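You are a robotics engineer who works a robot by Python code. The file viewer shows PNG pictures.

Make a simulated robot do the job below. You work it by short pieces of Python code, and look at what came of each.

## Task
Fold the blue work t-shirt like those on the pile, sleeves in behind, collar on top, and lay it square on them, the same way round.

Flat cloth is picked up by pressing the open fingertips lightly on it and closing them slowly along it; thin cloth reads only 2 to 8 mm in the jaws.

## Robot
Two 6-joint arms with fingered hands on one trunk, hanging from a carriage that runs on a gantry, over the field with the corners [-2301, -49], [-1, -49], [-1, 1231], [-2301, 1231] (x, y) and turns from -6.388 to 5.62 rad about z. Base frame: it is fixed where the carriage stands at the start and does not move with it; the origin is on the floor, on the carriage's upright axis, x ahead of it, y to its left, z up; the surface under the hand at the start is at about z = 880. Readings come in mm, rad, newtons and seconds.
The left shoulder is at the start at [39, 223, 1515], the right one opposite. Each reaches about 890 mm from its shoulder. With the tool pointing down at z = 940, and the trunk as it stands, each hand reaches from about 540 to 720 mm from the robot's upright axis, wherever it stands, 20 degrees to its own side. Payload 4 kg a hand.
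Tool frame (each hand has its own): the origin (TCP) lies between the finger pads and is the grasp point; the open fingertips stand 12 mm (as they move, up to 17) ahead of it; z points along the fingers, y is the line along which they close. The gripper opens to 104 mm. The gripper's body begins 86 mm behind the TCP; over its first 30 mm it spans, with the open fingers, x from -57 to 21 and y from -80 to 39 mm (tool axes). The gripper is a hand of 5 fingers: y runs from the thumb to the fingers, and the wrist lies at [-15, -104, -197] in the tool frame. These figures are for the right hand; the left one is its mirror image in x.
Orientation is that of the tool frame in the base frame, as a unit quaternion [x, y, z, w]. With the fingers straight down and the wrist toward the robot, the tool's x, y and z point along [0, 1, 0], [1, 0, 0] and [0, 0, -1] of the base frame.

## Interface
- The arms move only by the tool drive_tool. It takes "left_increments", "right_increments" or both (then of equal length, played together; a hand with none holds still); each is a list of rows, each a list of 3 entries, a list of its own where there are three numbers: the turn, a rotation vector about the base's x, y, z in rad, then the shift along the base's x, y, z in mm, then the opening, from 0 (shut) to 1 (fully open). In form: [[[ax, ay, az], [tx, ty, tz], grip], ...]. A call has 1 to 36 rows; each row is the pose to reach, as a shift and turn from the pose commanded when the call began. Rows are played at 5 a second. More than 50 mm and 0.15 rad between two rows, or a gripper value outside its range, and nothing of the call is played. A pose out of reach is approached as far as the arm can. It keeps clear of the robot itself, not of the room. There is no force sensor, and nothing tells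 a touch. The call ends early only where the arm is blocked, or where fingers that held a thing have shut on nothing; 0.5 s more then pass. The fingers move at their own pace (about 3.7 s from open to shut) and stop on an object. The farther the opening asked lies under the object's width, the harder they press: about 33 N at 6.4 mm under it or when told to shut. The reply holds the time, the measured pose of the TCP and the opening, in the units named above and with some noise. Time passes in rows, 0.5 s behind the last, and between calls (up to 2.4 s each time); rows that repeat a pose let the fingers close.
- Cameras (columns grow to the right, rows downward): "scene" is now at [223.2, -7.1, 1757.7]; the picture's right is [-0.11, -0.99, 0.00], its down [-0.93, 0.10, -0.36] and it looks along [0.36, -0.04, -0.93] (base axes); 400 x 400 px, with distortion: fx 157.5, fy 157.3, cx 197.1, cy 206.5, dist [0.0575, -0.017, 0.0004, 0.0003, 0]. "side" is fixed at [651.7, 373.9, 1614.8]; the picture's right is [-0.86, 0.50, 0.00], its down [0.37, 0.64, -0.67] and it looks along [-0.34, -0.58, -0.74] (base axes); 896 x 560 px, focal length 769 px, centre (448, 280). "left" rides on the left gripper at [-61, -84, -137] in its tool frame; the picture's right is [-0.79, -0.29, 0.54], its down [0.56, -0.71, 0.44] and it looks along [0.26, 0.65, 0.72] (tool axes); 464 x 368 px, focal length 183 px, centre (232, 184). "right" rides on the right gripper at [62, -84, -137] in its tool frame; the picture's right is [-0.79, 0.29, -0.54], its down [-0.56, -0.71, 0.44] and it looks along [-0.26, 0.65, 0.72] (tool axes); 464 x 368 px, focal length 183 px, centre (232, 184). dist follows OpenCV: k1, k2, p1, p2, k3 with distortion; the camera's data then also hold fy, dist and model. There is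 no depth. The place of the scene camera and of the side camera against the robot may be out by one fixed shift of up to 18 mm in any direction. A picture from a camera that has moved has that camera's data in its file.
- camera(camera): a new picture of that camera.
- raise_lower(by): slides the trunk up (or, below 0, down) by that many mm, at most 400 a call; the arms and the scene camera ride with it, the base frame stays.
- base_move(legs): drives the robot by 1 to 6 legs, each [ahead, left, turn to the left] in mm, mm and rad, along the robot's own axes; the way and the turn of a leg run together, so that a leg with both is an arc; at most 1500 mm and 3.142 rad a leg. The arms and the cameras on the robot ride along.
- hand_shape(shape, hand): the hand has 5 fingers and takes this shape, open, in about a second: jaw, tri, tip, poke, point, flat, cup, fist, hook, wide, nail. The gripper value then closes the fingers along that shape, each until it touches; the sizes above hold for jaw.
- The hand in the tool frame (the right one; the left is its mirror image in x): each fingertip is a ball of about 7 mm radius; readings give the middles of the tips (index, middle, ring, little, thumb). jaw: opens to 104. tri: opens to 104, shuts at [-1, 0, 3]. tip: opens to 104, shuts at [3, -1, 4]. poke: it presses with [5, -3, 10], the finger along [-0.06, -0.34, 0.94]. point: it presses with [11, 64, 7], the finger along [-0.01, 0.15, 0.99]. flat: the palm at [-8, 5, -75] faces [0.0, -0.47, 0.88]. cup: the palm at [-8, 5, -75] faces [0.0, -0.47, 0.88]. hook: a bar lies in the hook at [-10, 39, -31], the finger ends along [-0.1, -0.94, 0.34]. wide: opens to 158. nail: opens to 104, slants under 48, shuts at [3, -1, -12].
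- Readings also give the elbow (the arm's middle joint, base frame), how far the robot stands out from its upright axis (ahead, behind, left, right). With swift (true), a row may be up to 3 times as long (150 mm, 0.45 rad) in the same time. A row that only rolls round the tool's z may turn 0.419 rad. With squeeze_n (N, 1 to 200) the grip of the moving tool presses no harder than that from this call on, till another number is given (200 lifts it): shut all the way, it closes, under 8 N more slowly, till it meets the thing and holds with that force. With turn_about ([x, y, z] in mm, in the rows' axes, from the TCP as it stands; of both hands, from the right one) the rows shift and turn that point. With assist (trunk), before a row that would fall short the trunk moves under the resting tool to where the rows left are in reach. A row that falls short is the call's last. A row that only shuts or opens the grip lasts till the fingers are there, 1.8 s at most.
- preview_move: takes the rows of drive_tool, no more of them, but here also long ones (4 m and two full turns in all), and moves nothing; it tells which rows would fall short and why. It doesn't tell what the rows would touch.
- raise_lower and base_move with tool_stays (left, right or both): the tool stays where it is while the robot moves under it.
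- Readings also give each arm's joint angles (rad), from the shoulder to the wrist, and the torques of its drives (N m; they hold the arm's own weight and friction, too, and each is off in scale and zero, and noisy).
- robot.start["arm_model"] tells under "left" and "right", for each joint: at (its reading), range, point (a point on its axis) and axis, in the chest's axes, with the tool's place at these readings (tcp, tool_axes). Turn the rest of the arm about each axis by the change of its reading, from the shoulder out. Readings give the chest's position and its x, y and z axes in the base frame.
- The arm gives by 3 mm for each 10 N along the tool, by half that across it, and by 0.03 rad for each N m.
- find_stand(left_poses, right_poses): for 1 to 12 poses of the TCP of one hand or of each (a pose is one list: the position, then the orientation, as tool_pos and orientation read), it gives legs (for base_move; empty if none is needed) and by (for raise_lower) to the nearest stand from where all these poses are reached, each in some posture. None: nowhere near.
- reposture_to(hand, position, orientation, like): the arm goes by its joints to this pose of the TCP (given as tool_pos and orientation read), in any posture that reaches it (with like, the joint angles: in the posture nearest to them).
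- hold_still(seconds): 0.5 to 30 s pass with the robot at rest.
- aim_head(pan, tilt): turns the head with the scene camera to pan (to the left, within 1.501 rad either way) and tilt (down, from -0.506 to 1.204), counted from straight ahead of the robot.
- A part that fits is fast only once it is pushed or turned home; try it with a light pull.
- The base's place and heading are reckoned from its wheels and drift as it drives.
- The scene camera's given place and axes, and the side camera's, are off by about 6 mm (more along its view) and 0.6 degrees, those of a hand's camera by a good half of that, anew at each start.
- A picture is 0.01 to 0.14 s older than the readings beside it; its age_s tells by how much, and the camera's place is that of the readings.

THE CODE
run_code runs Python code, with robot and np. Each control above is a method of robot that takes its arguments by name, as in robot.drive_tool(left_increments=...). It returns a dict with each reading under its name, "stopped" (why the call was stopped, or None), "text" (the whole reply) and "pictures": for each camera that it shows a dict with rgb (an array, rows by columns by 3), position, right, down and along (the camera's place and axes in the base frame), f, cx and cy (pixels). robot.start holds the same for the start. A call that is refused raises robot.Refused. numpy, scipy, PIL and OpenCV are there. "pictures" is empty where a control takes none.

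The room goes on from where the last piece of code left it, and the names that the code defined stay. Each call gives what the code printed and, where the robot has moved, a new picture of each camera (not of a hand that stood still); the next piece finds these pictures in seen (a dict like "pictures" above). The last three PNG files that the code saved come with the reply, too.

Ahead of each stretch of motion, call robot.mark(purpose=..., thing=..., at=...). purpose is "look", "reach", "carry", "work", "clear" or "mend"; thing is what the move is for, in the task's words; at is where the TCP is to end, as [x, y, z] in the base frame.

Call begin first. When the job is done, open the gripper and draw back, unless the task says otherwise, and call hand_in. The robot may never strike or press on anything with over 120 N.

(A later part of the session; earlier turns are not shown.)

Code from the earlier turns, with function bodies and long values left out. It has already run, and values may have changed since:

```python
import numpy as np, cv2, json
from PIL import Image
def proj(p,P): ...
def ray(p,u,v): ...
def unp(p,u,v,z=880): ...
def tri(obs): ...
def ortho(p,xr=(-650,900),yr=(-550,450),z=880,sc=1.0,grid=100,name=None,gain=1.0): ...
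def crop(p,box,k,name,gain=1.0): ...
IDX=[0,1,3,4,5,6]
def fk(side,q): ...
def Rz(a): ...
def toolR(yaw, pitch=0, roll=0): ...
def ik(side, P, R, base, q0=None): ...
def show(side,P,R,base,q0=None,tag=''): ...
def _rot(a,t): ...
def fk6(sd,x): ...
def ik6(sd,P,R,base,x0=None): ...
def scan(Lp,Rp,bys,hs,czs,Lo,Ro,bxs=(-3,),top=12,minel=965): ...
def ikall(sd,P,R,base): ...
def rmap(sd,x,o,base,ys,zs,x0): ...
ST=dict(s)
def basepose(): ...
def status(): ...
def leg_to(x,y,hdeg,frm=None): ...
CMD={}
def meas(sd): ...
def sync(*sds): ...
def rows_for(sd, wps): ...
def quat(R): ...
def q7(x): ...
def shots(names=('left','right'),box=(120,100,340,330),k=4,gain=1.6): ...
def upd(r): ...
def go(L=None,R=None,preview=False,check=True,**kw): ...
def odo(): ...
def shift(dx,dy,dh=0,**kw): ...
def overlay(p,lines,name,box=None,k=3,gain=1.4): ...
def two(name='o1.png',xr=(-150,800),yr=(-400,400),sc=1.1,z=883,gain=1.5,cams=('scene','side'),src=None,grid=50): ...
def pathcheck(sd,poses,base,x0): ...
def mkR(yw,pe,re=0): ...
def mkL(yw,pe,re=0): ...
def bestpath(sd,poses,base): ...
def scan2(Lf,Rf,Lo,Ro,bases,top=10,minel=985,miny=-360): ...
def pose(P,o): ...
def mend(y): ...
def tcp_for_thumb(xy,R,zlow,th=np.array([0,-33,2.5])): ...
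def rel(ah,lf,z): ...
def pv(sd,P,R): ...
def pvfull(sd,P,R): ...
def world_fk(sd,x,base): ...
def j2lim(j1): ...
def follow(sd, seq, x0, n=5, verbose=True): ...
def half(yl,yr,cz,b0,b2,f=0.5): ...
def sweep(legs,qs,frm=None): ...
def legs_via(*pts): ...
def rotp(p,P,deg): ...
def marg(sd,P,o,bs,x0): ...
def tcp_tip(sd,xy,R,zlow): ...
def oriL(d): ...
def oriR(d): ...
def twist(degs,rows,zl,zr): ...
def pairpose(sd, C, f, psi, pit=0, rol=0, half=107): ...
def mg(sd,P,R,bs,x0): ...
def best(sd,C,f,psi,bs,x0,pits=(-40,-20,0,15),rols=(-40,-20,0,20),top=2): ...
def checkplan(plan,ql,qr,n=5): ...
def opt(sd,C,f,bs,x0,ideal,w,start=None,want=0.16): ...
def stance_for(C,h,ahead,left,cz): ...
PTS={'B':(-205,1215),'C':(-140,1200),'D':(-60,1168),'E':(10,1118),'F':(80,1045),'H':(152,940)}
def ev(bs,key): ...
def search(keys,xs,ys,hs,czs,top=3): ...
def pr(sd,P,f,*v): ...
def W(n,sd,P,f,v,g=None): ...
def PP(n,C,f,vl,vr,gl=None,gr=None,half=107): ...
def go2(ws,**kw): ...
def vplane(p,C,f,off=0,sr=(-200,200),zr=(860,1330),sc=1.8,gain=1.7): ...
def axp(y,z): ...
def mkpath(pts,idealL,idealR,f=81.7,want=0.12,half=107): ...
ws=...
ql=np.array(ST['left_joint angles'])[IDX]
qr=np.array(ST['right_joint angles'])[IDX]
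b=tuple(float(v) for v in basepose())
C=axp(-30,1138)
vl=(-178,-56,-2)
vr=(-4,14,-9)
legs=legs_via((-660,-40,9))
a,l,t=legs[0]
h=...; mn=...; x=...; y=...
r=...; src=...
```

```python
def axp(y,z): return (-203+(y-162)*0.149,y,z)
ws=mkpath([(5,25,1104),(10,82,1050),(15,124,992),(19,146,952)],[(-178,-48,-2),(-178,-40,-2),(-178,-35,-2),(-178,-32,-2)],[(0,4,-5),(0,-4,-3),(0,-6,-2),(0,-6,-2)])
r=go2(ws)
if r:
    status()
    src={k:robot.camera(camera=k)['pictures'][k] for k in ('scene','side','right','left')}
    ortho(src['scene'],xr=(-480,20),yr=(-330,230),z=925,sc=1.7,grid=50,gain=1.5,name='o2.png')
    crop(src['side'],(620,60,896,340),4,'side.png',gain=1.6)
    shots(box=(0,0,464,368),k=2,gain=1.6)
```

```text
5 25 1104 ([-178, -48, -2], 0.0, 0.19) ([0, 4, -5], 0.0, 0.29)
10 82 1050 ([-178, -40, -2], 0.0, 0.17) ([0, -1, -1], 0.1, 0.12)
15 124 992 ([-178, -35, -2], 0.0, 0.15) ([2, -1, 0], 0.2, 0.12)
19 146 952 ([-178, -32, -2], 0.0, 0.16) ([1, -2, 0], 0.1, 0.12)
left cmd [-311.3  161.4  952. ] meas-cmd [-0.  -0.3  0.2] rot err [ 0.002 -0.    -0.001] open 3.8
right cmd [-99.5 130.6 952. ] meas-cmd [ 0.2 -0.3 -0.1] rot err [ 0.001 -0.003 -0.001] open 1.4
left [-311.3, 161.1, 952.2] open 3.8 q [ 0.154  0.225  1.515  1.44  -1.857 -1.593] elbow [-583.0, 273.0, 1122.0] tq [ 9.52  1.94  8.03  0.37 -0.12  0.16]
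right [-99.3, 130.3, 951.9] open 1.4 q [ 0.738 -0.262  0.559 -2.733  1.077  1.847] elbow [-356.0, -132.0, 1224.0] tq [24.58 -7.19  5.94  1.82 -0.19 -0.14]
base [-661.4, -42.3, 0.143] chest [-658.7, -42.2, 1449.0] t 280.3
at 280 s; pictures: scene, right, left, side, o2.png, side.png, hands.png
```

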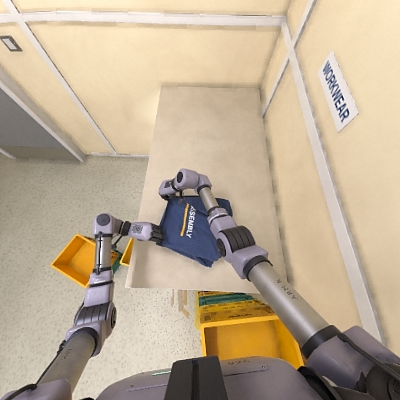

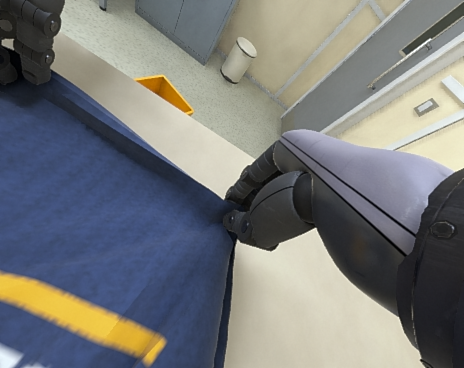

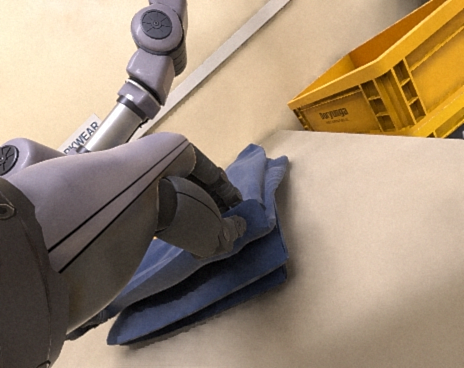

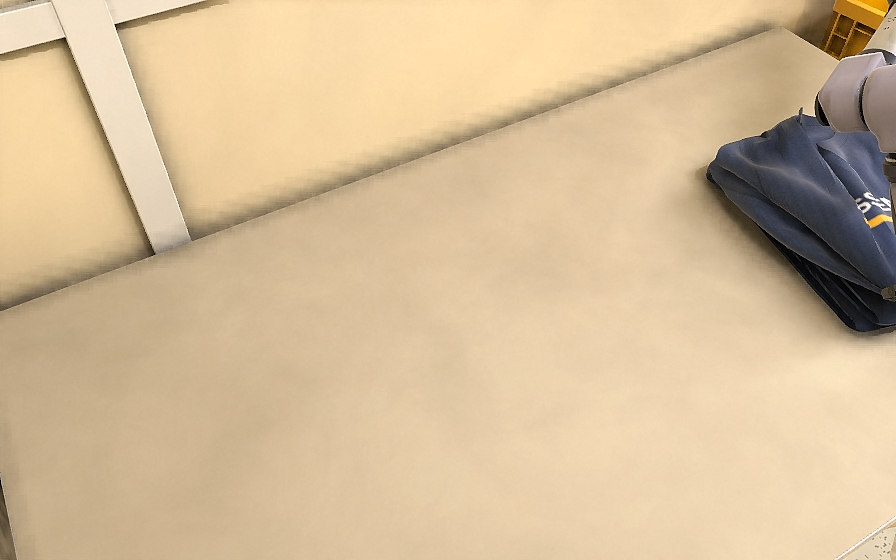

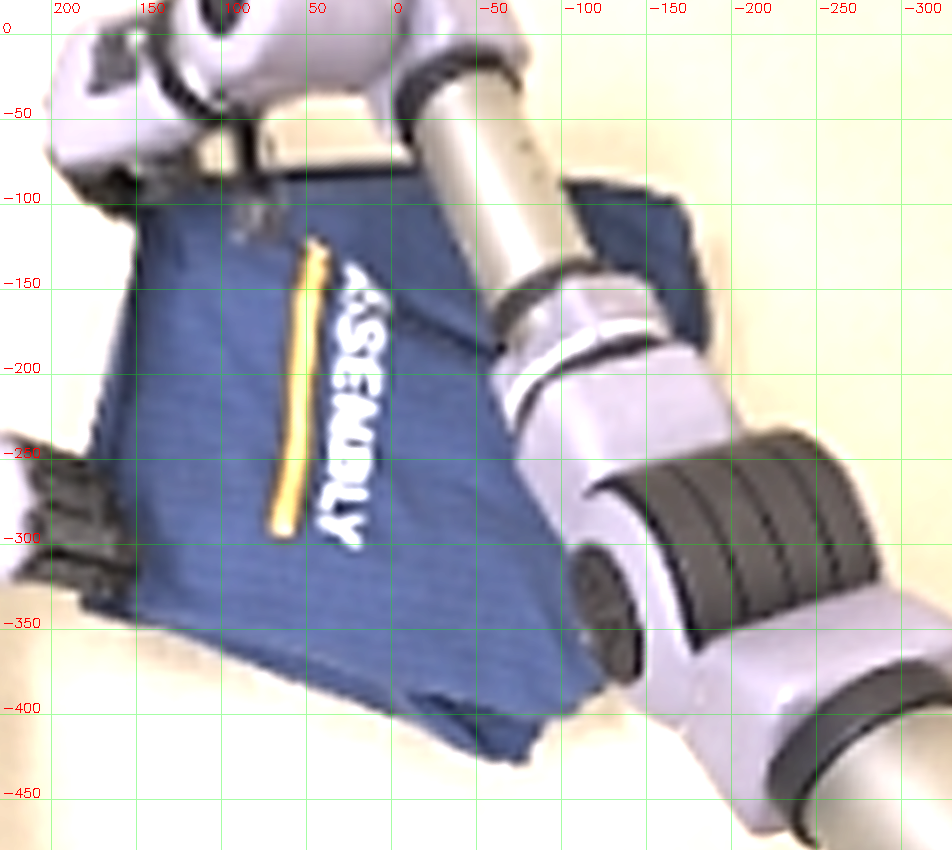

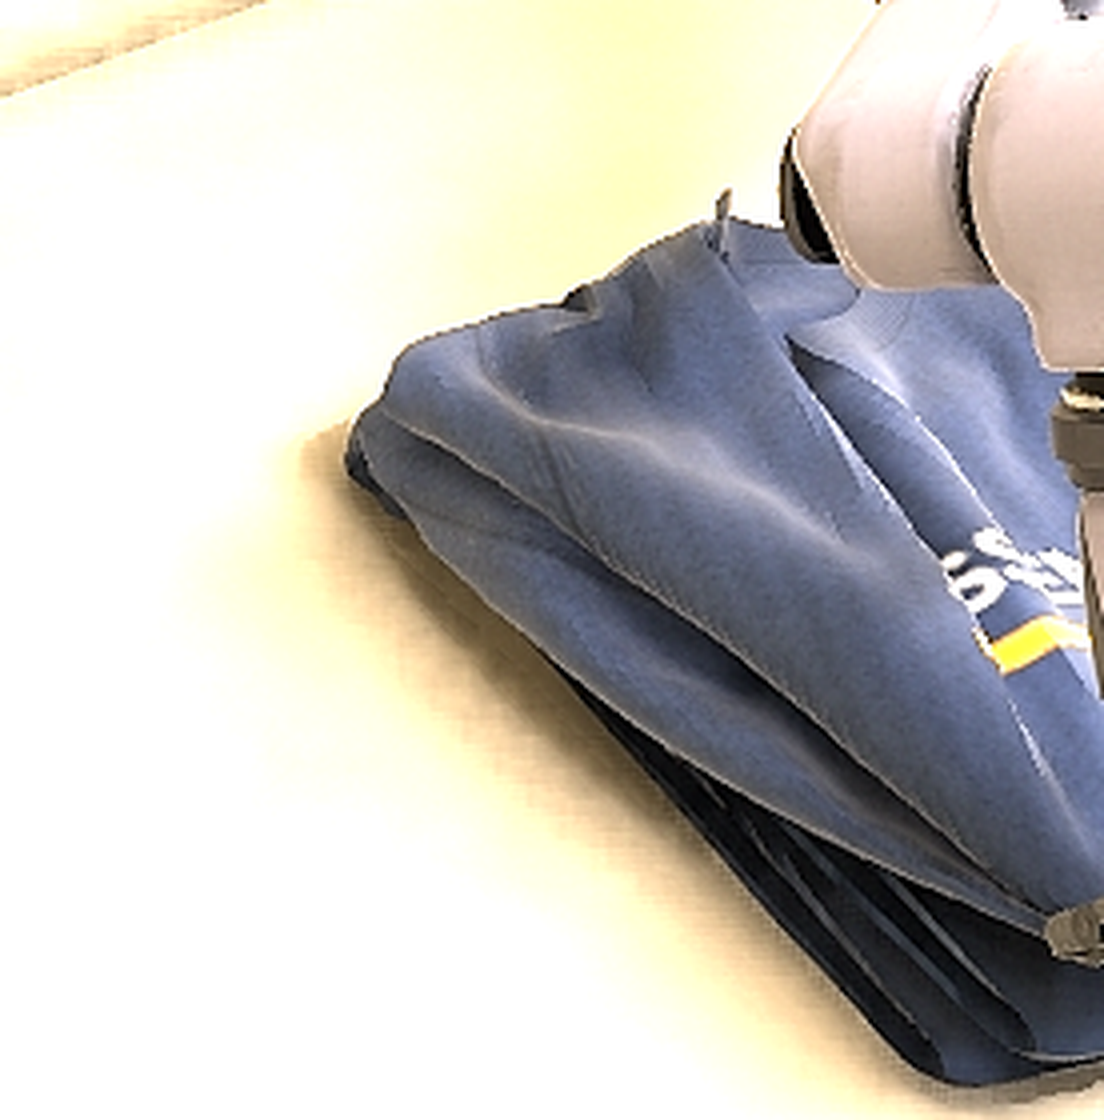

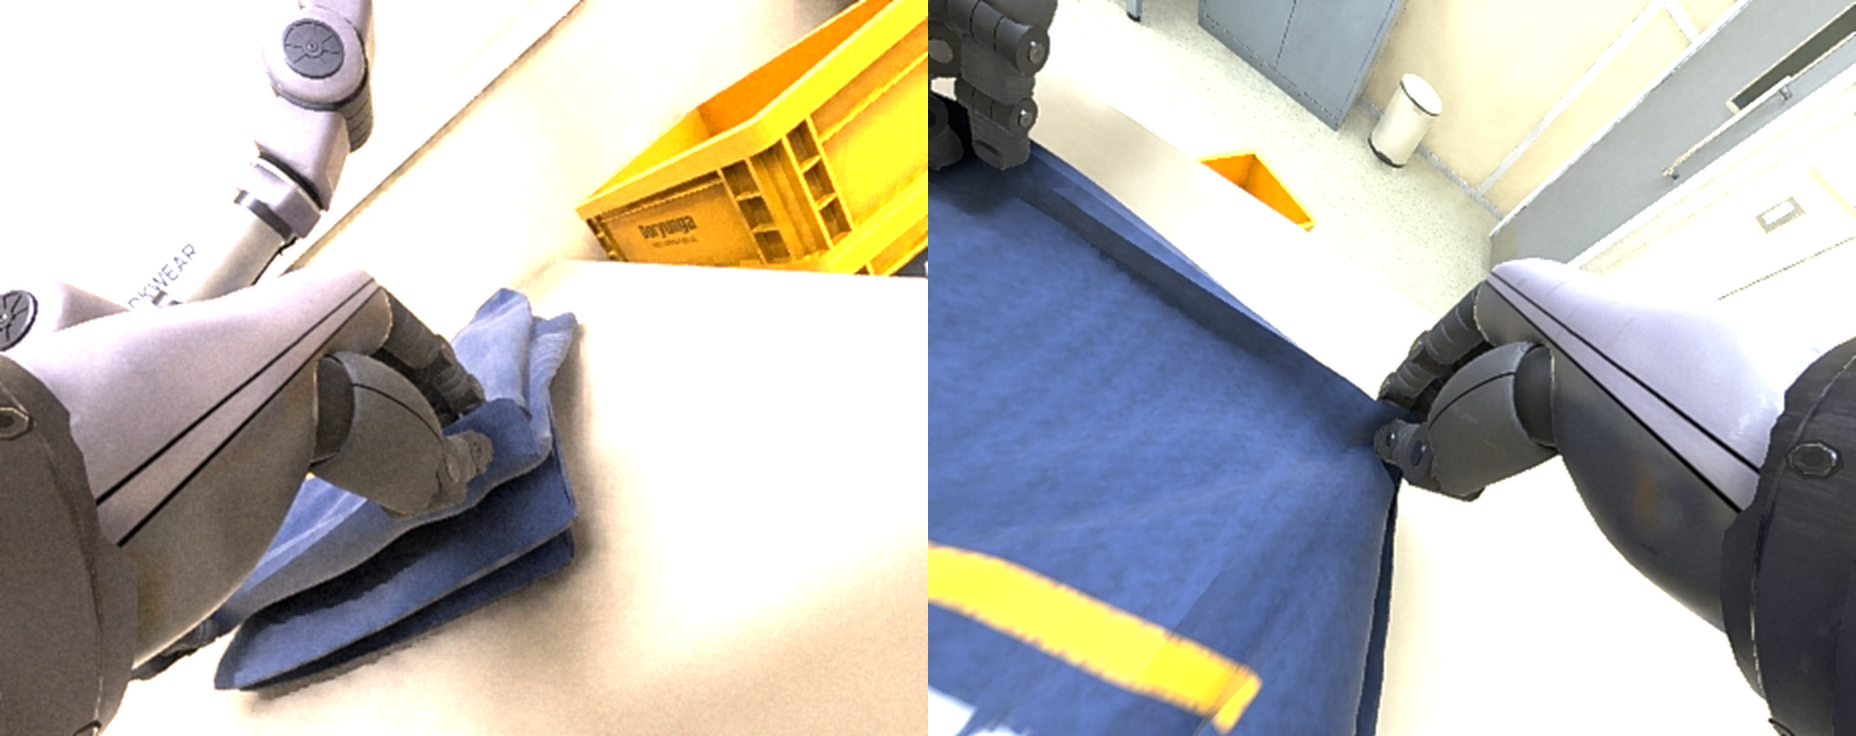

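```python
robot.mark(purpose='clear',thing='folded t-shirt on the pile',at=[-300,240,1010])
f=81.7;u=np.array([np.cos(np.radians(f)),np.sin(np.radians(f)),0]);zz=np.array([0,0,1.])
PL=CMD['left'][0].copy();PR=CMD['right'][0].copy()
L=[W(2,'left',PL+3*u-10*zz,f,(-178,-32,-2),0),W(8,'left',PL+5*u-10*zz,f,(-178,-32,-2),0.3),W(12,'left',PL+45*u-2*zz,f,(-178,-34,-2),0.36),W(17,'left',PL+70*u+70*zz,f,(-165,-30,-5),0.45)]
R=[W(2,'right',PR+3*u-12*zz,f,(1,0,0),0),W(8,'right',PR+17*u-12*zz,f,(0,8,-2),0.3),W(12,'right',PR+30*u+8*zz,f,(-4,20,-4),0.36),W(17,'right',PR+10*u+75*zz+[-10,0,0],f,(-15,15,-4),0.45)]
r=go(L=L,R=R)
if r:
    status()
    src={k:robot.camera(camera=k)['pictures'][k] for k in ('scene','side','right','left')}
    ortho(src['scene'],xr=(-480,20),yr=(-330,230),z=925,sc=1.7,grid=50,gain=1.5,name='o2.png')
    shots(box=(0,0,464,368),k=2,gain=1.6)
```

```text
PREVIEW: ["right hand would fall short: row 15, 16, 17 (row 15: the arm would meet the robot's body; short by 5.0 mm and 0.017 rad; the last pose is in reach with the trunk moved by 100.0 mm; with assist the robot looks for a place from which the rows are in reach)"]
at 280 s; pictures: scene, side
```

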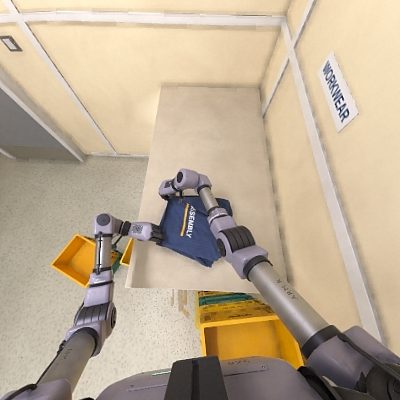

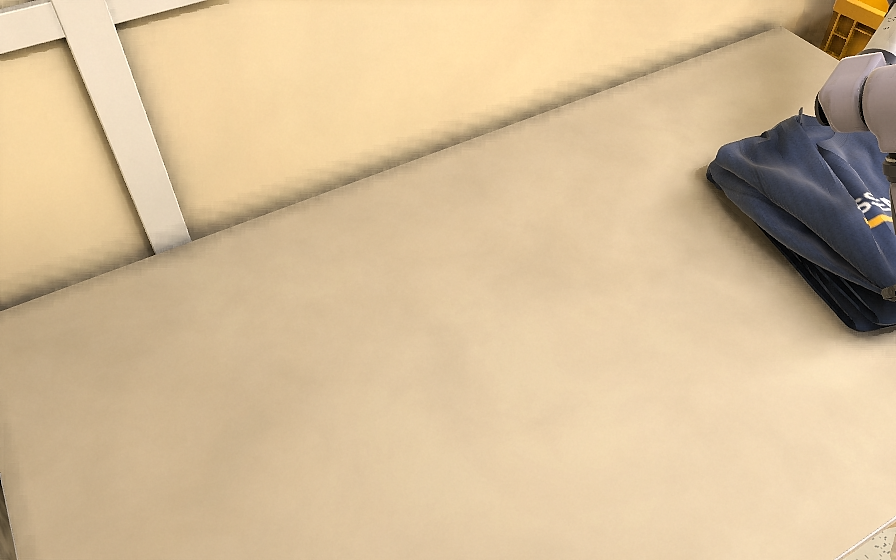

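```python
R=[W(2,'right',PR+3*u-12*zz,f,(1,0,0),0),W(8,'right',PR+17*u-12*zz,f,(0,8,-2),0.3),W(12,'right',PR+26*u+14*zz,f,(-4,20,-4),0.36),W(14,'right',PR+20*u+55*zz+[5,0,0],f,(-8,22,-4),0.4),W(17,'right',PR-20*u+90*zz+[25,0,0],f,(-20,18,-2),0.45)]
r=go(L=L,R=R)
if r:
    status()
    src={k:robot.camera(camera=k)['pictures'][k] for k in ('scene','side','right','left')}
    ortho(src['scene'],xr=(-480,20),yr=(-330,230),z=925,sc=1.7,grid=50,gain=1.5,name='o2.png')
    shots(box=(0,0,464,368),k=2,gain=1.6)
```

```text
left cmd [-301.2  230.7 1022. ] meas-cmd [0.1 0.4 0.6] rot err [ 0.002 -0.001  0.002] open 46.6
right cmd [ -77.4  110.8 1042. ] meas-cmd [ 0.1 -0.5  0.4] rot err [ 0.003  0.    -0.004] open 45.4
left [-301.1, 231.1, 1022.6] open 46.6 q [ 0.115  0.497  1.7    1.696 -1.677 -1.319] elbow [-612.0, 357.0, 1152.0] tq [8.92 6.77 8.17 0.6  0.26 0.03]
right [-77.3, 110.3, 1042.4] open 45.4 q [ 0.482 -0.202  1.136 -2.499  1.082  2.129] elbow [-415.0, -161.0, 1164.0] tq [22.47 -5.86  5.46  1.9  -0.42 -0.09]
base [-661.4, -42.3, 0.143] chest [-658.6, -42.1, 1449.0] t 284.3
at 284 s; pictures: scene, right, left, side, o2.png, hands.png
```

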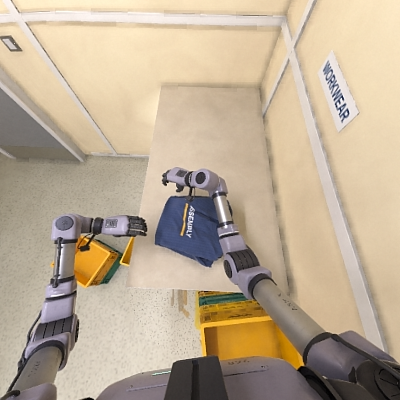

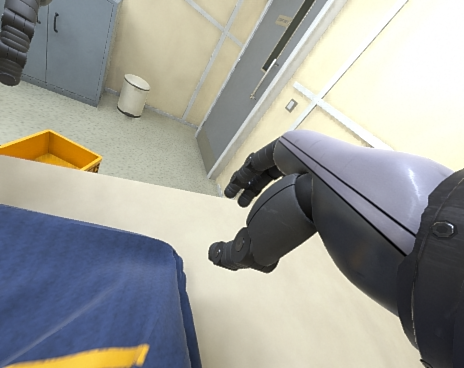

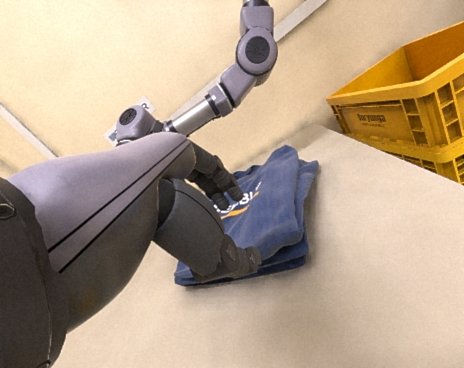

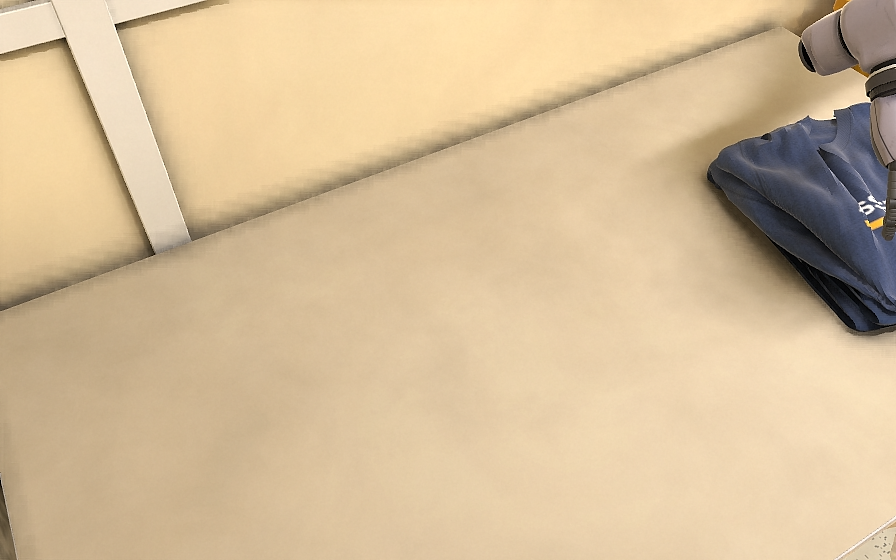

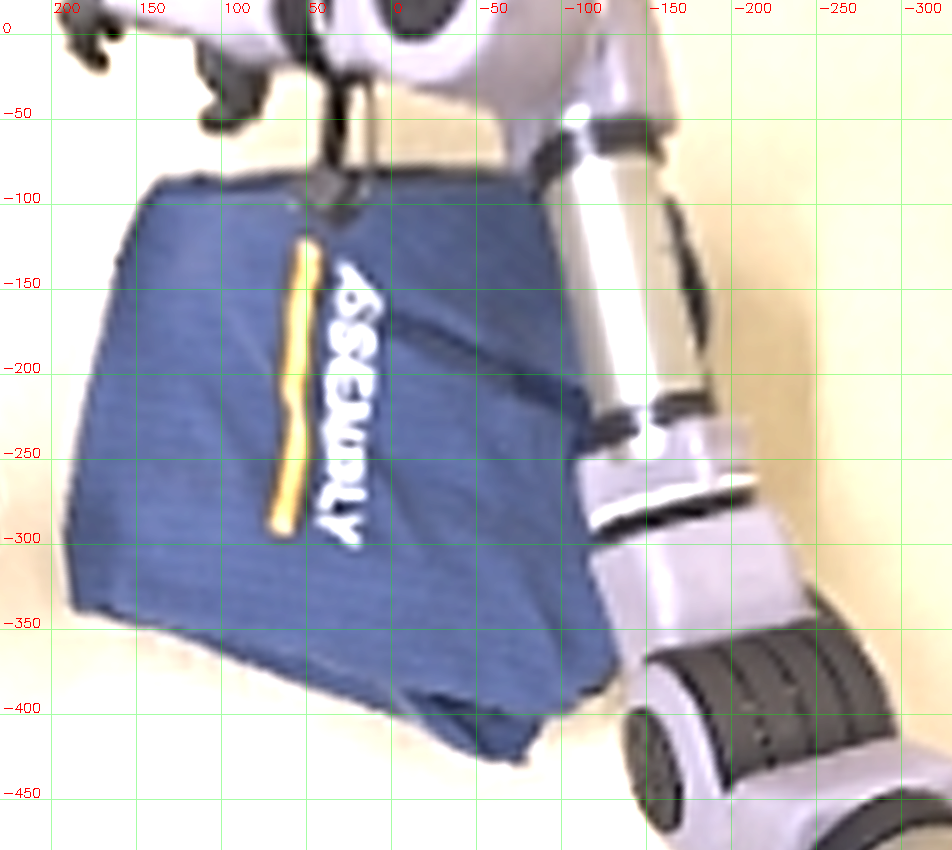

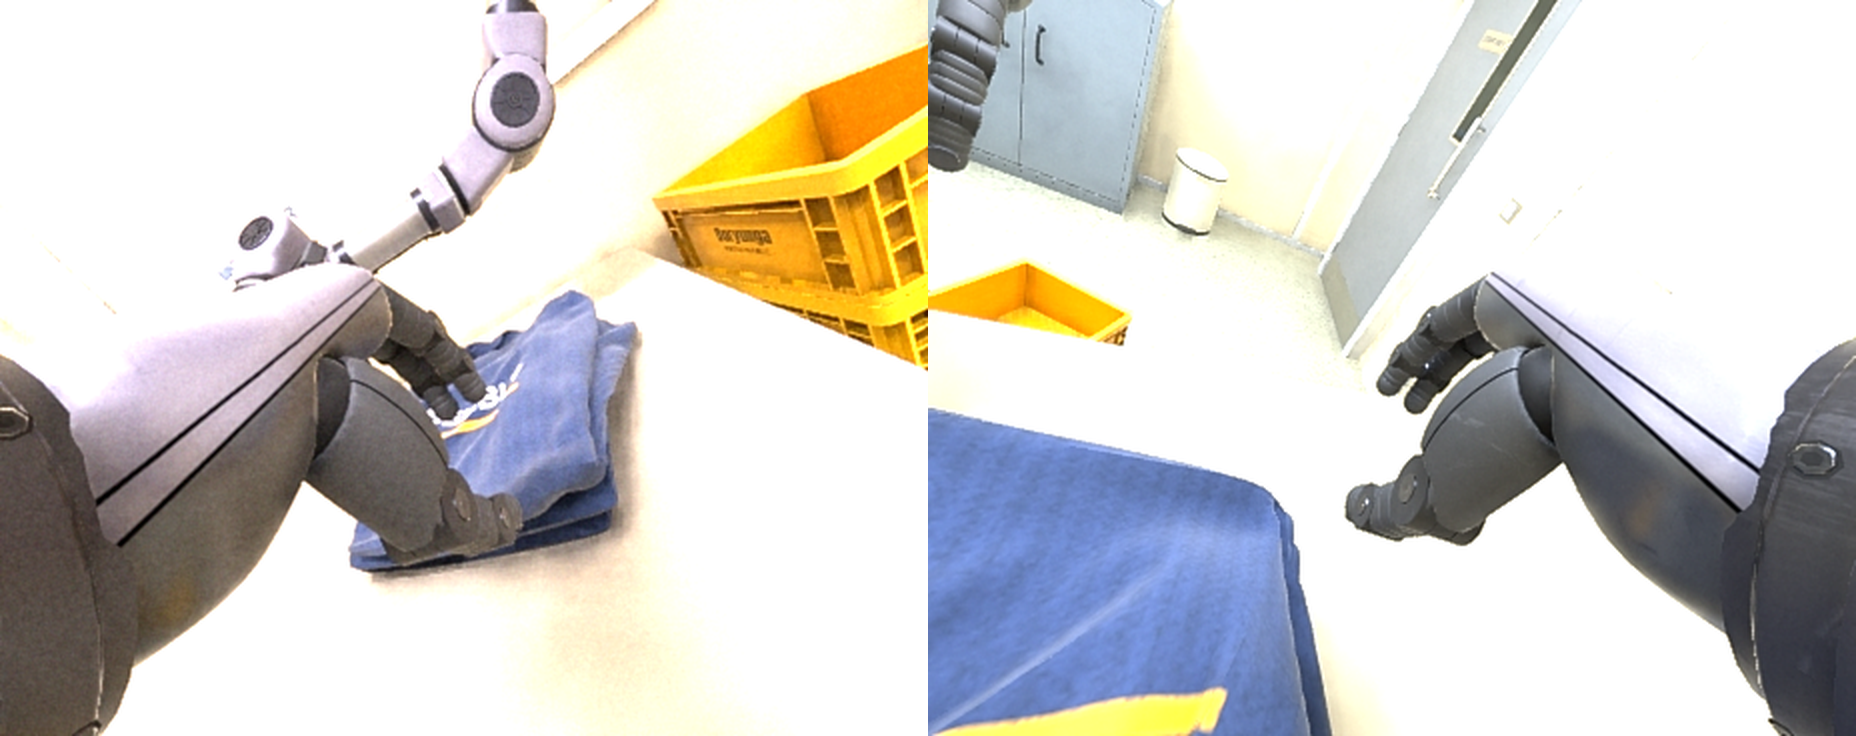

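```python
b=basepose();h=b[2]
robot.mark(purpose='mend',thing='collar end of the folded t-shirt on the pile',at=[-110,-130,1060])
r=go(L=[(13,rel(545,200,1065),toolR(h-18,8,-5),0.45)],R=[(13,rel(565,-90,1065),toolR(h+32,8,6),0.45)])
assert r
ql=np.array(ST['left_joint angles'])[IDX];qr=np.array(ST['right_joint angles'])[IDX]
legs=legs_via((-160,426,-104));sw=sweep(legs,{'left':ql,'right':qr});print(legs,sw)
if sw[0][4]>-400:
    r=upd(robot.base_move(legs=legs));sync();status()
    src={k:robot.camera(camera=k)['pictures'][k] for k in ('scene','side','right','left')}
    two('o1.png',xr=(-480,-20),yr=(-260,230),z=930,sc=1.6,cams=('scene','side'),src=src)
    shots(box=(0,0,464,368),k=2,gain=1.6)
    crop(src['side'],(660,70,896,340),4,'side.png',gain=1.6)
```

```text
left cmd [-147.7  233.5 1065. ] meas-cmd [-0.1 -0.   0.7] rot err [ 0.002  0.005 -0.001] open 46.8
right cmd [ -86.5  -50.7 1065. ] meas-cmd [-0.5 -0.  -0.5] rot err [ 0.001 -0.003  0.002] open 45.4
[[-13.395331118352798, 809.212528553306, -1.9581424220741026]] [(-160, 426, np.float64(-104.0), 'miny', -312, 'maxx', 109)]
!! cut short: leg 1
left [-83.2, -134.3, 1065.4] open 46.8 q [ 0.227 -0.059  1.909  0.237 -1.405 -0.246] elbow [5.0, 255.0, 1121.0] tq [11.57 -1.36  9.13 -0.5   0.95 -0.04]
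right [-370.7, -92.7, 1064.8] open 45.4 q [ 0.335  0.065  1.6   -2.608  1.29   2.651] elbow [-440.0, 313.0, 1135.0] tq [19.85 -0.01  5.61  1.63 -0.53 -0.12]
base [-161.3, 438.1, -1.774] chest [-163.5, 440.6, 1449.0] t 292.3
at 292 s; pictures: scene, right, left, side, o1.png, hands.png, side.png
```

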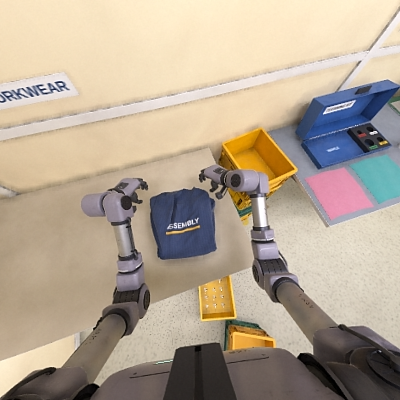

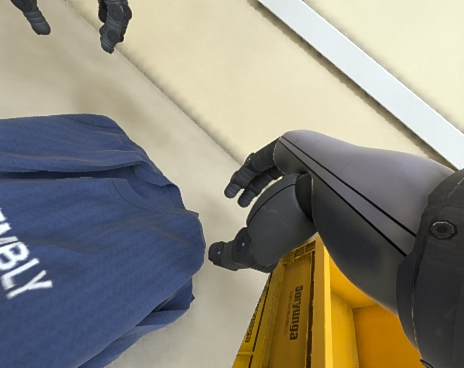

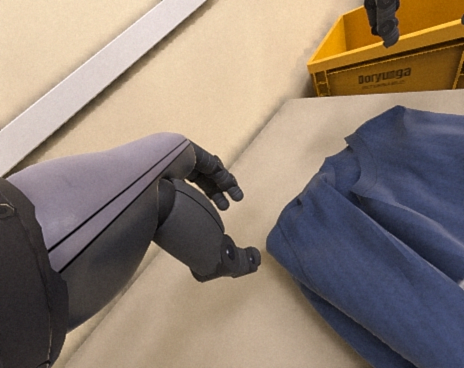

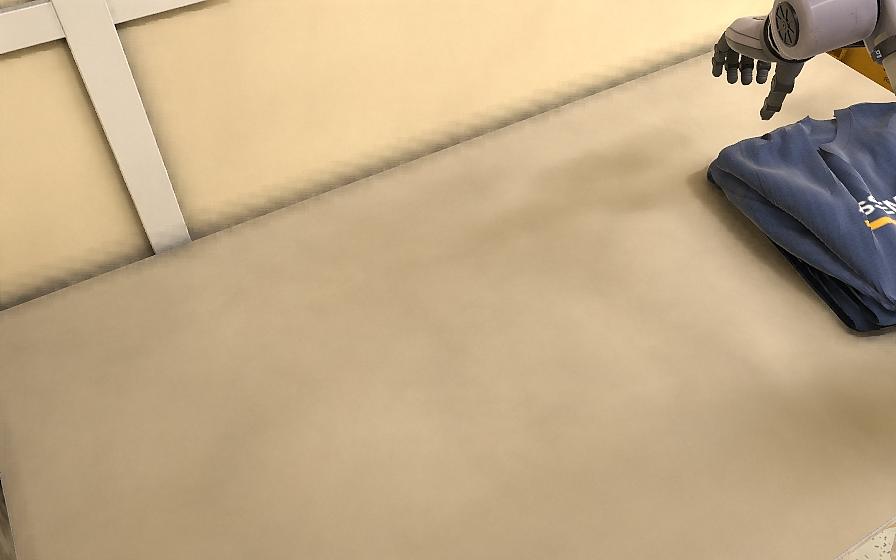

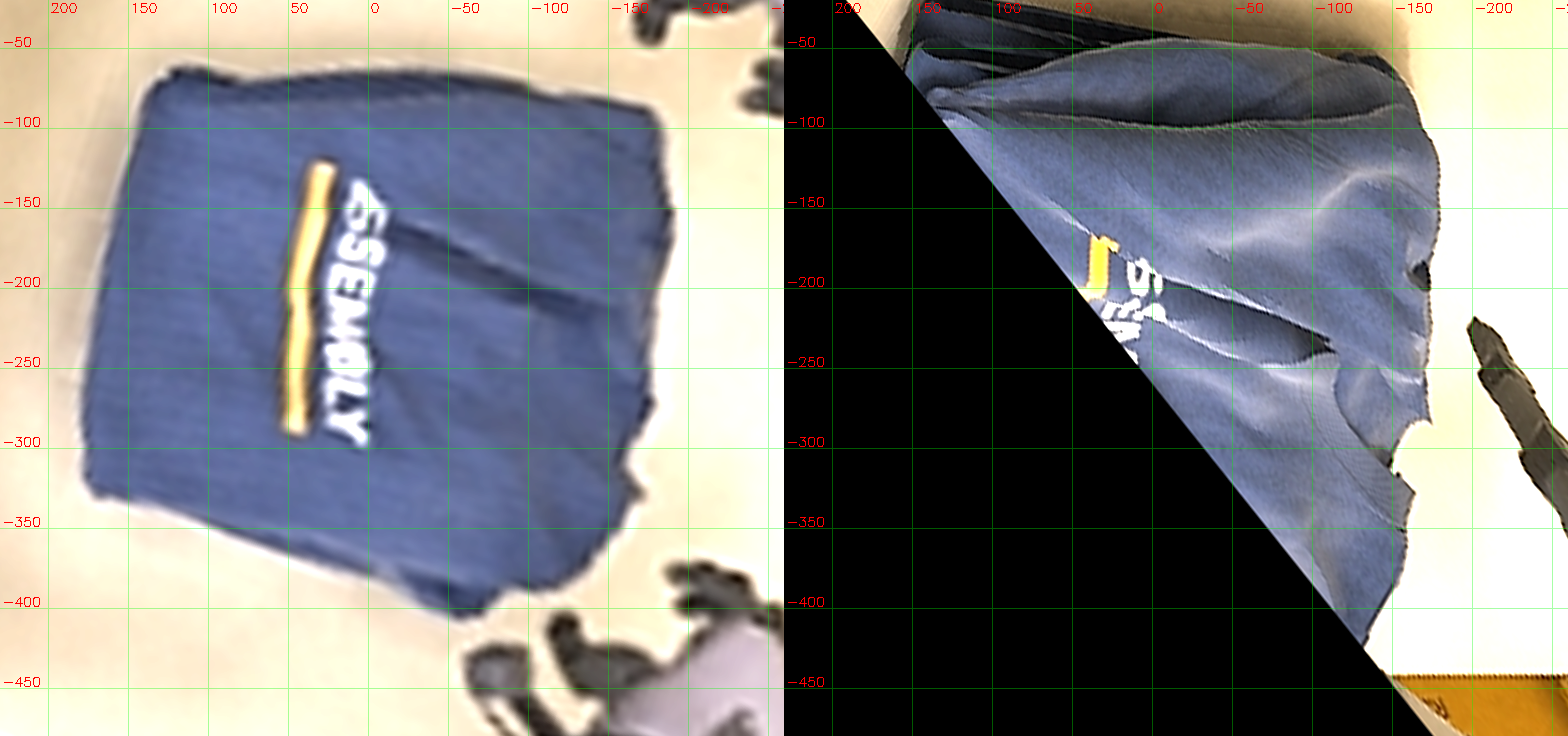

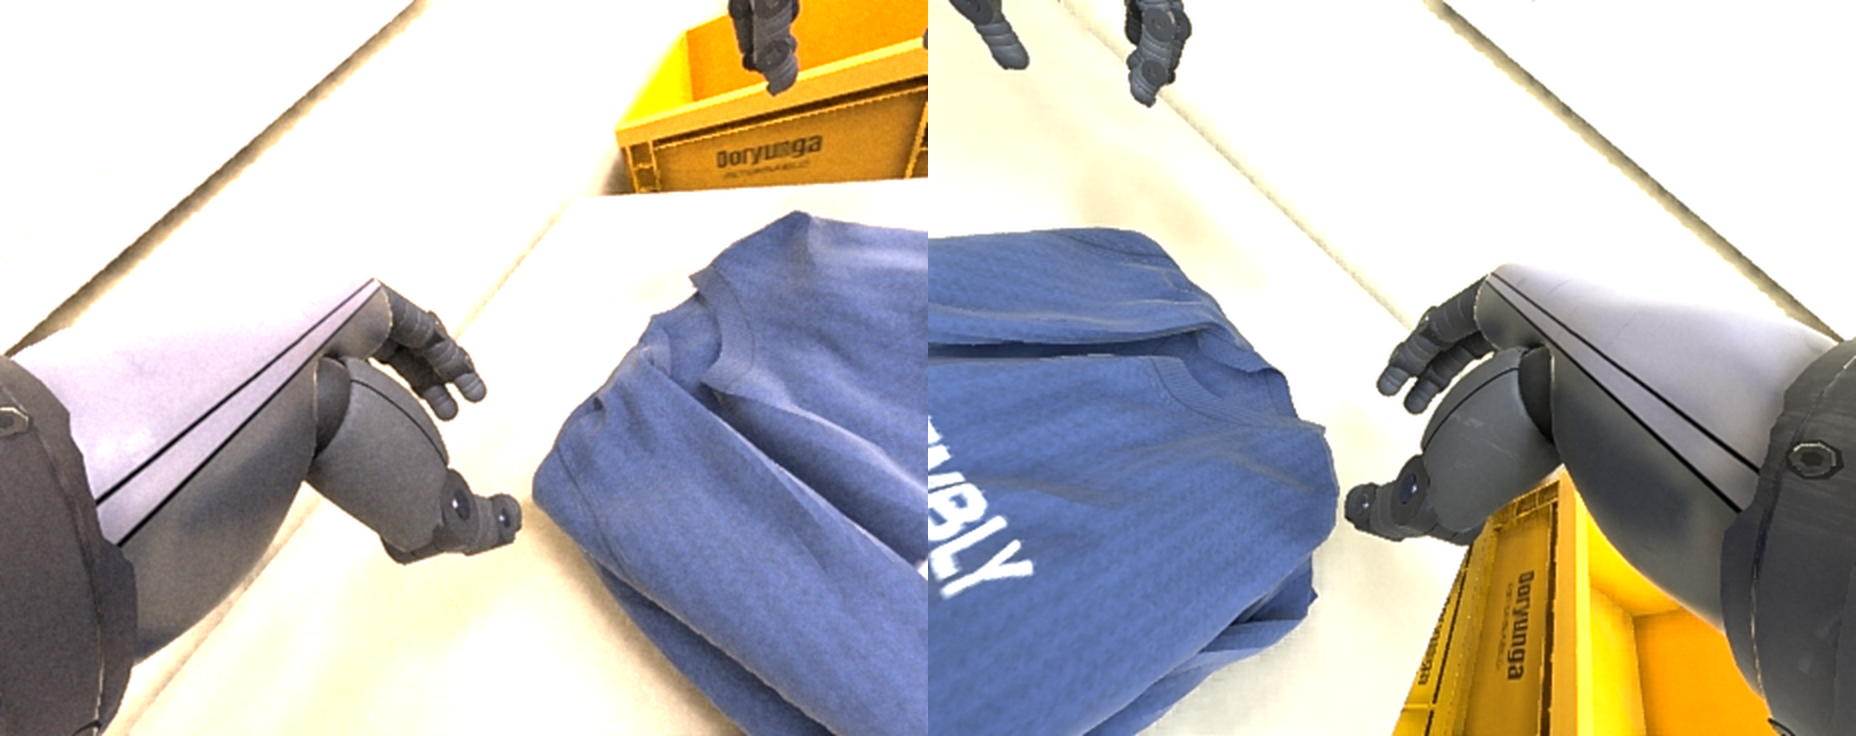

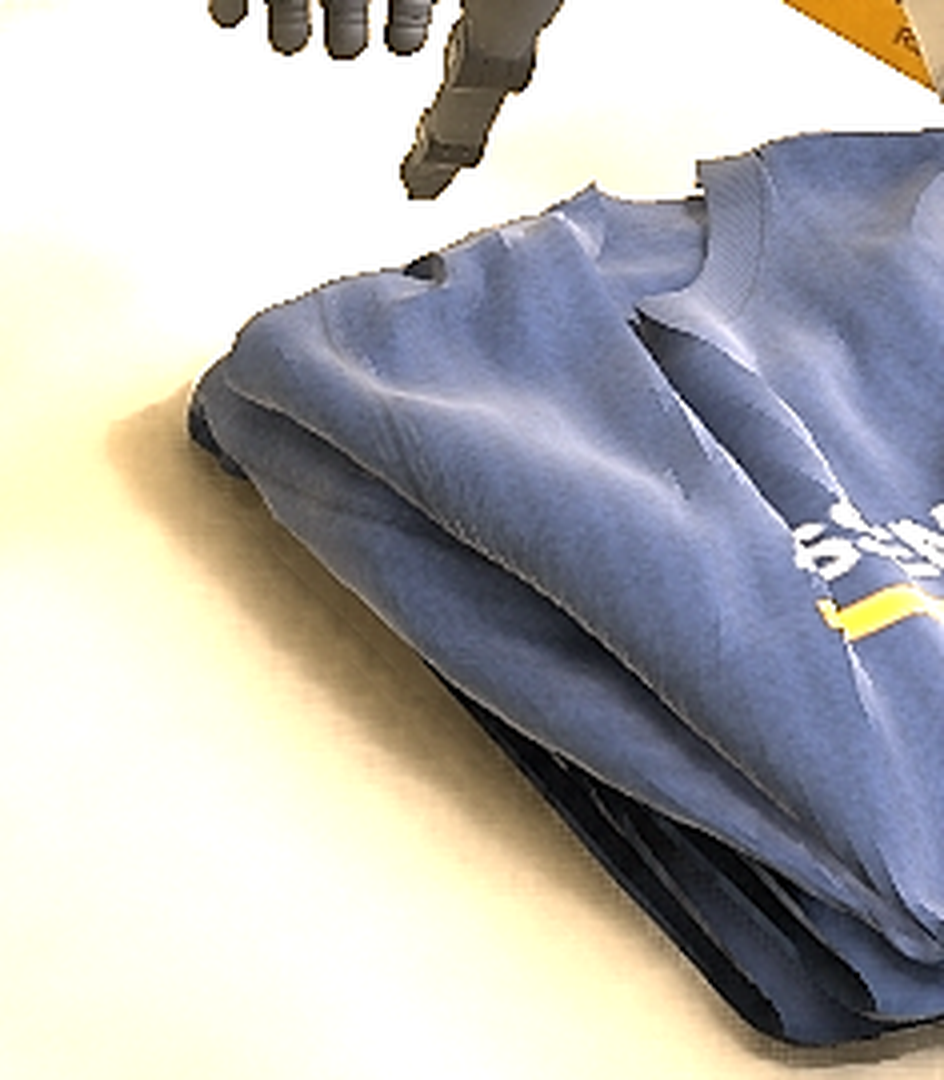

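```python
import inspect
status()
```

```text
left [-83.2, -134.3, 1065.4] open 46.8 q [ 0.227 -0.059  1.909  0.237 -1.405 -0.246] elbow [5.0, 255.0, 1121.0] tq [11.57 -1.36  9.13 -0.5   0.95 -0.04]
right [-370.7, -92.7, 1064.8] open 45.4 q [ 0.335  0.065  1.6   -2.608  1.29   2.651] elbow [-440.0, 313.0, 1135.0] tq [19.85 -0.01  5.61  1.63 -0.53 -0.12]
base [-161.3, 438.1, -1.774] chest [-163.5, 440.6, 1449.0] t 292.3
at 292 s; pictures: none, as the robot has not moved
```

```python
src={k:robot.camera(camera=k)['pictures'][k] for k in ('scene','side','left','right')}
ims=[]
for k in ('left','right'):
    im=np.clip(src[k]['rgb'].astype(float)*1.6,0,255).astype(np.uint8)
    ims.append(np.array(Image.fromarray(im).resize((928,736),Image.LANCZOS)))
Image.fromarray(np.hstack(ims)).save('hands.png')
crop(src['scene'],(110,120,290,300),5,'sc.png',1.5)
crop(src['side'],(560,0,896,300),3,'sd.png',1.5)
for k in src: print(k,src[k]['position'].round(),src[k]['along'].round(2))
```

```text
scene [-216.  223. 1692.] [-0.11 -0.34 -0.93]
side [ 652.  374. 1615.] [-0.34 -0.58 -0.74]
left [ -74.  -20. 1194.] [-0.2  -0.74 -0.64]
right [-361.   20. 1196.] [ 0.07 -0.76 -0.64]
at 292 s; pictures: hands.png, sc.png, sd.png
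```

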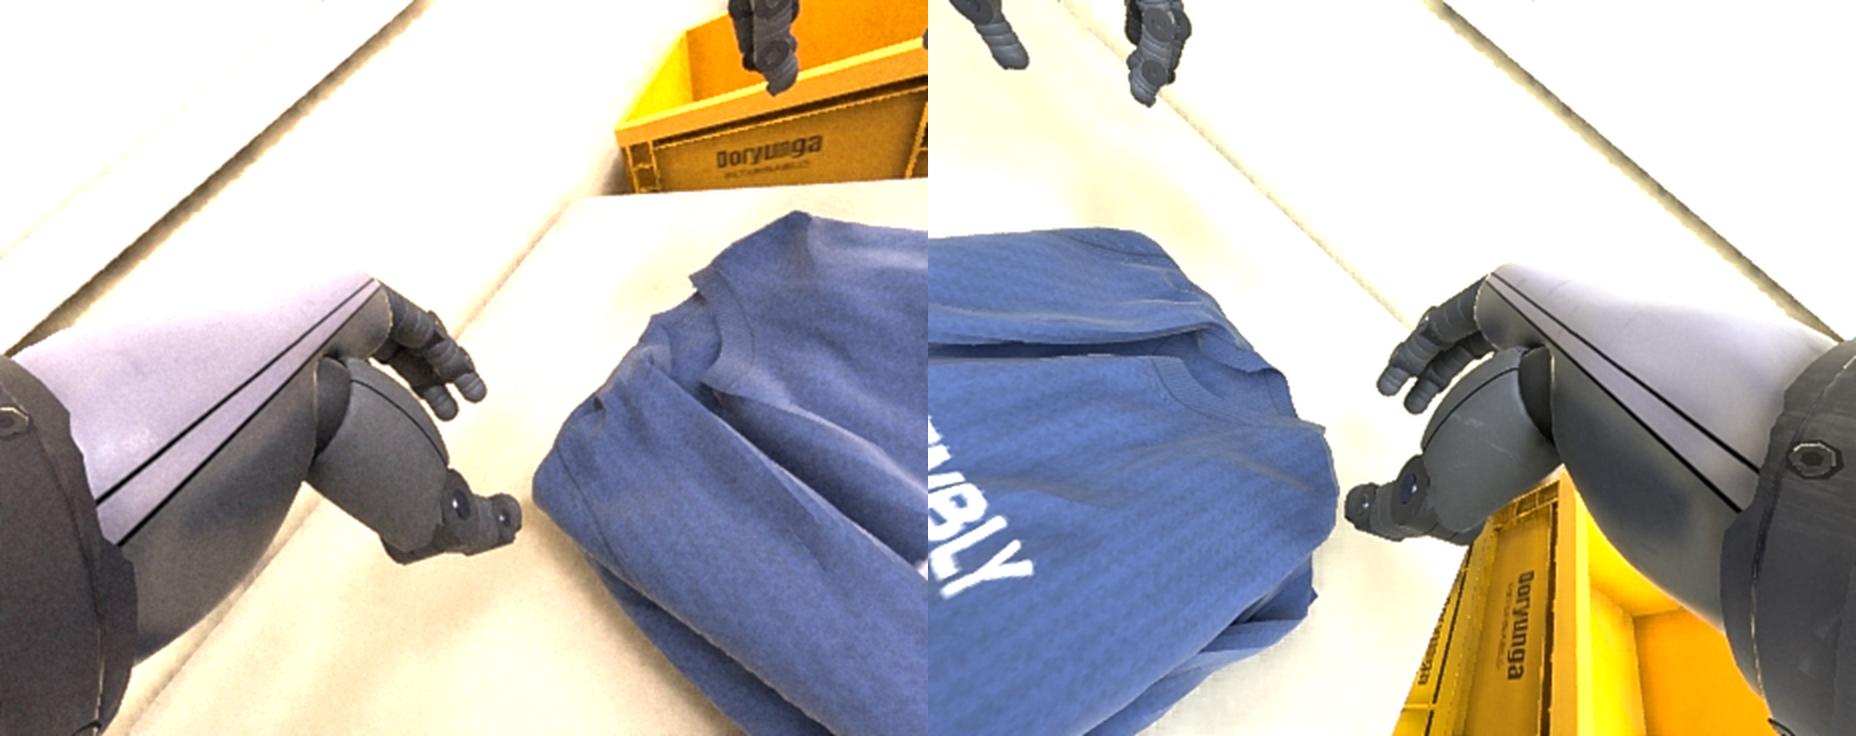

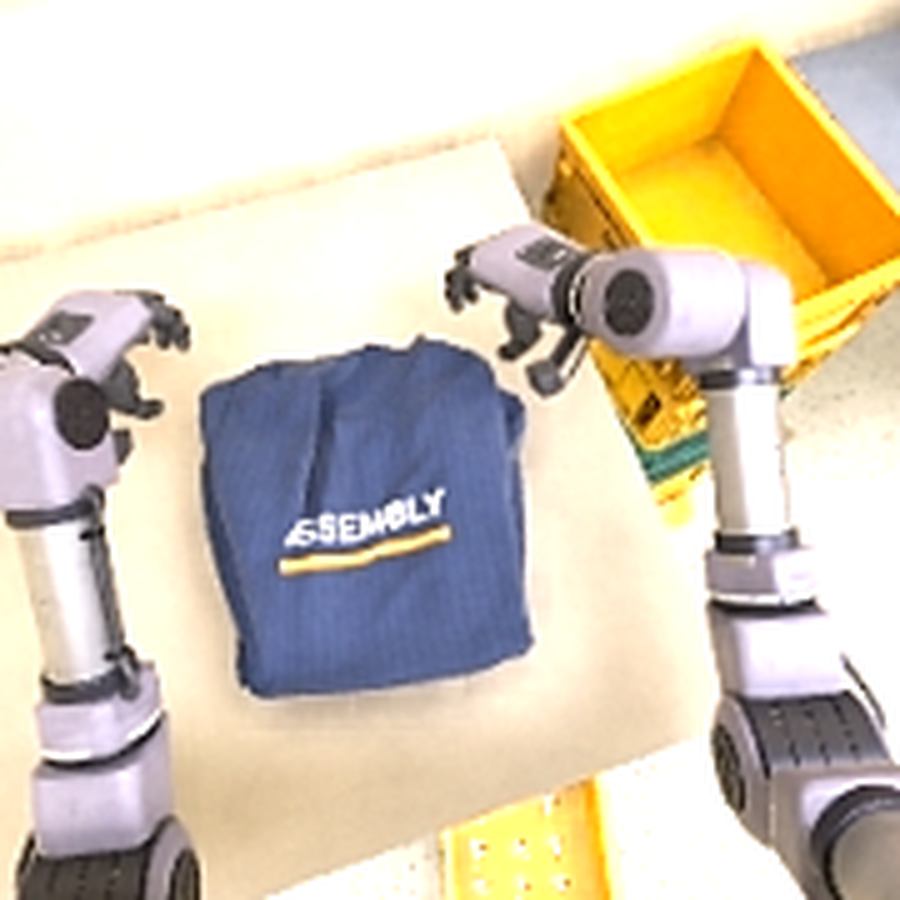

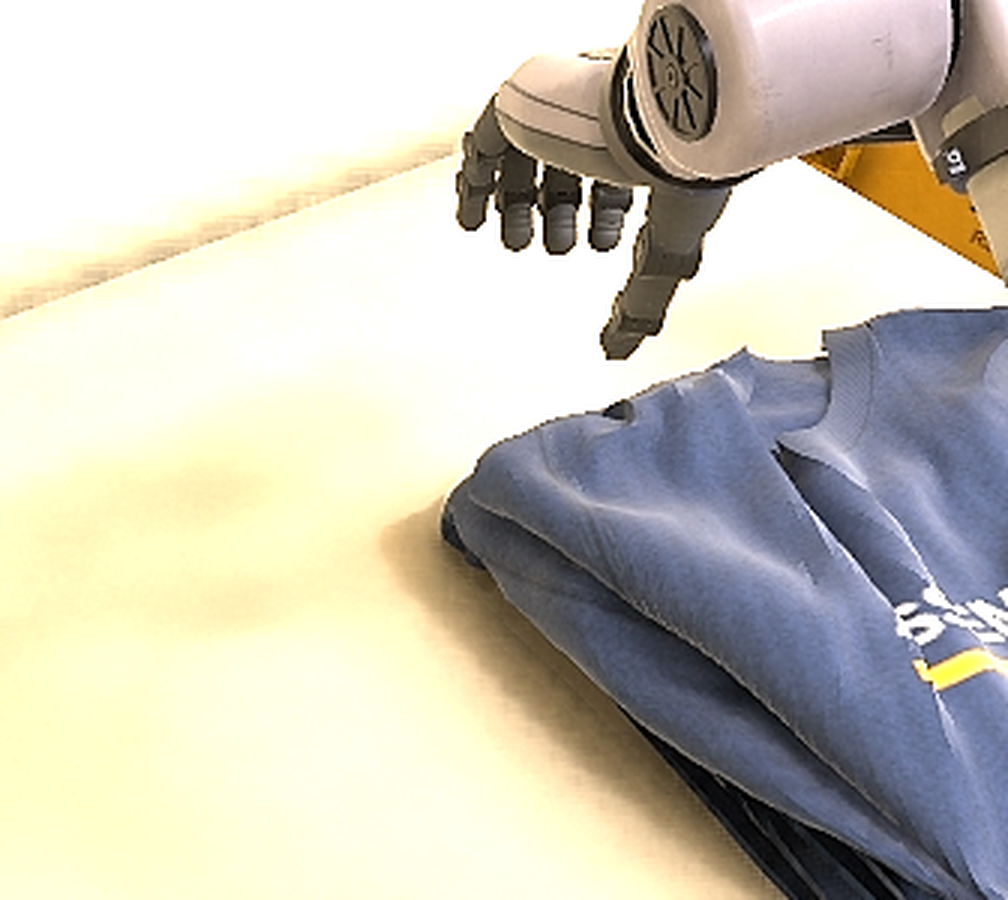

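```python
pile=np.array([(-70,141),(-112,-168),(-174,-188),(-317,-166),(-378,-128),(-325,184)],float)
def ov(cam,z,xr=(-460,0),yr=(-260,240),sc=1.8,gain=1.5):
    im=ortho(src[cam],xr=xr,yr=yr,z=z,sc=sc,gain=gain,grid=50)
    pts=np.array([[(yr[1]-y)*sc,(xr[1]-x)*sc] for x,y in pile]).astype(np.int32)
    cv2.polylines(im,[pts],True,(255,0,255),1)
    return im
Image.fromarray(np.hstack([ov('scene',925),ov('side',930)])).save('o1.png')
Image.fromarray(np.hstack([ov('left',930),ov('right',930)])).save('o2.png')
import time
```

```text
at 292 s; pictures: o1.png, o2.png
```

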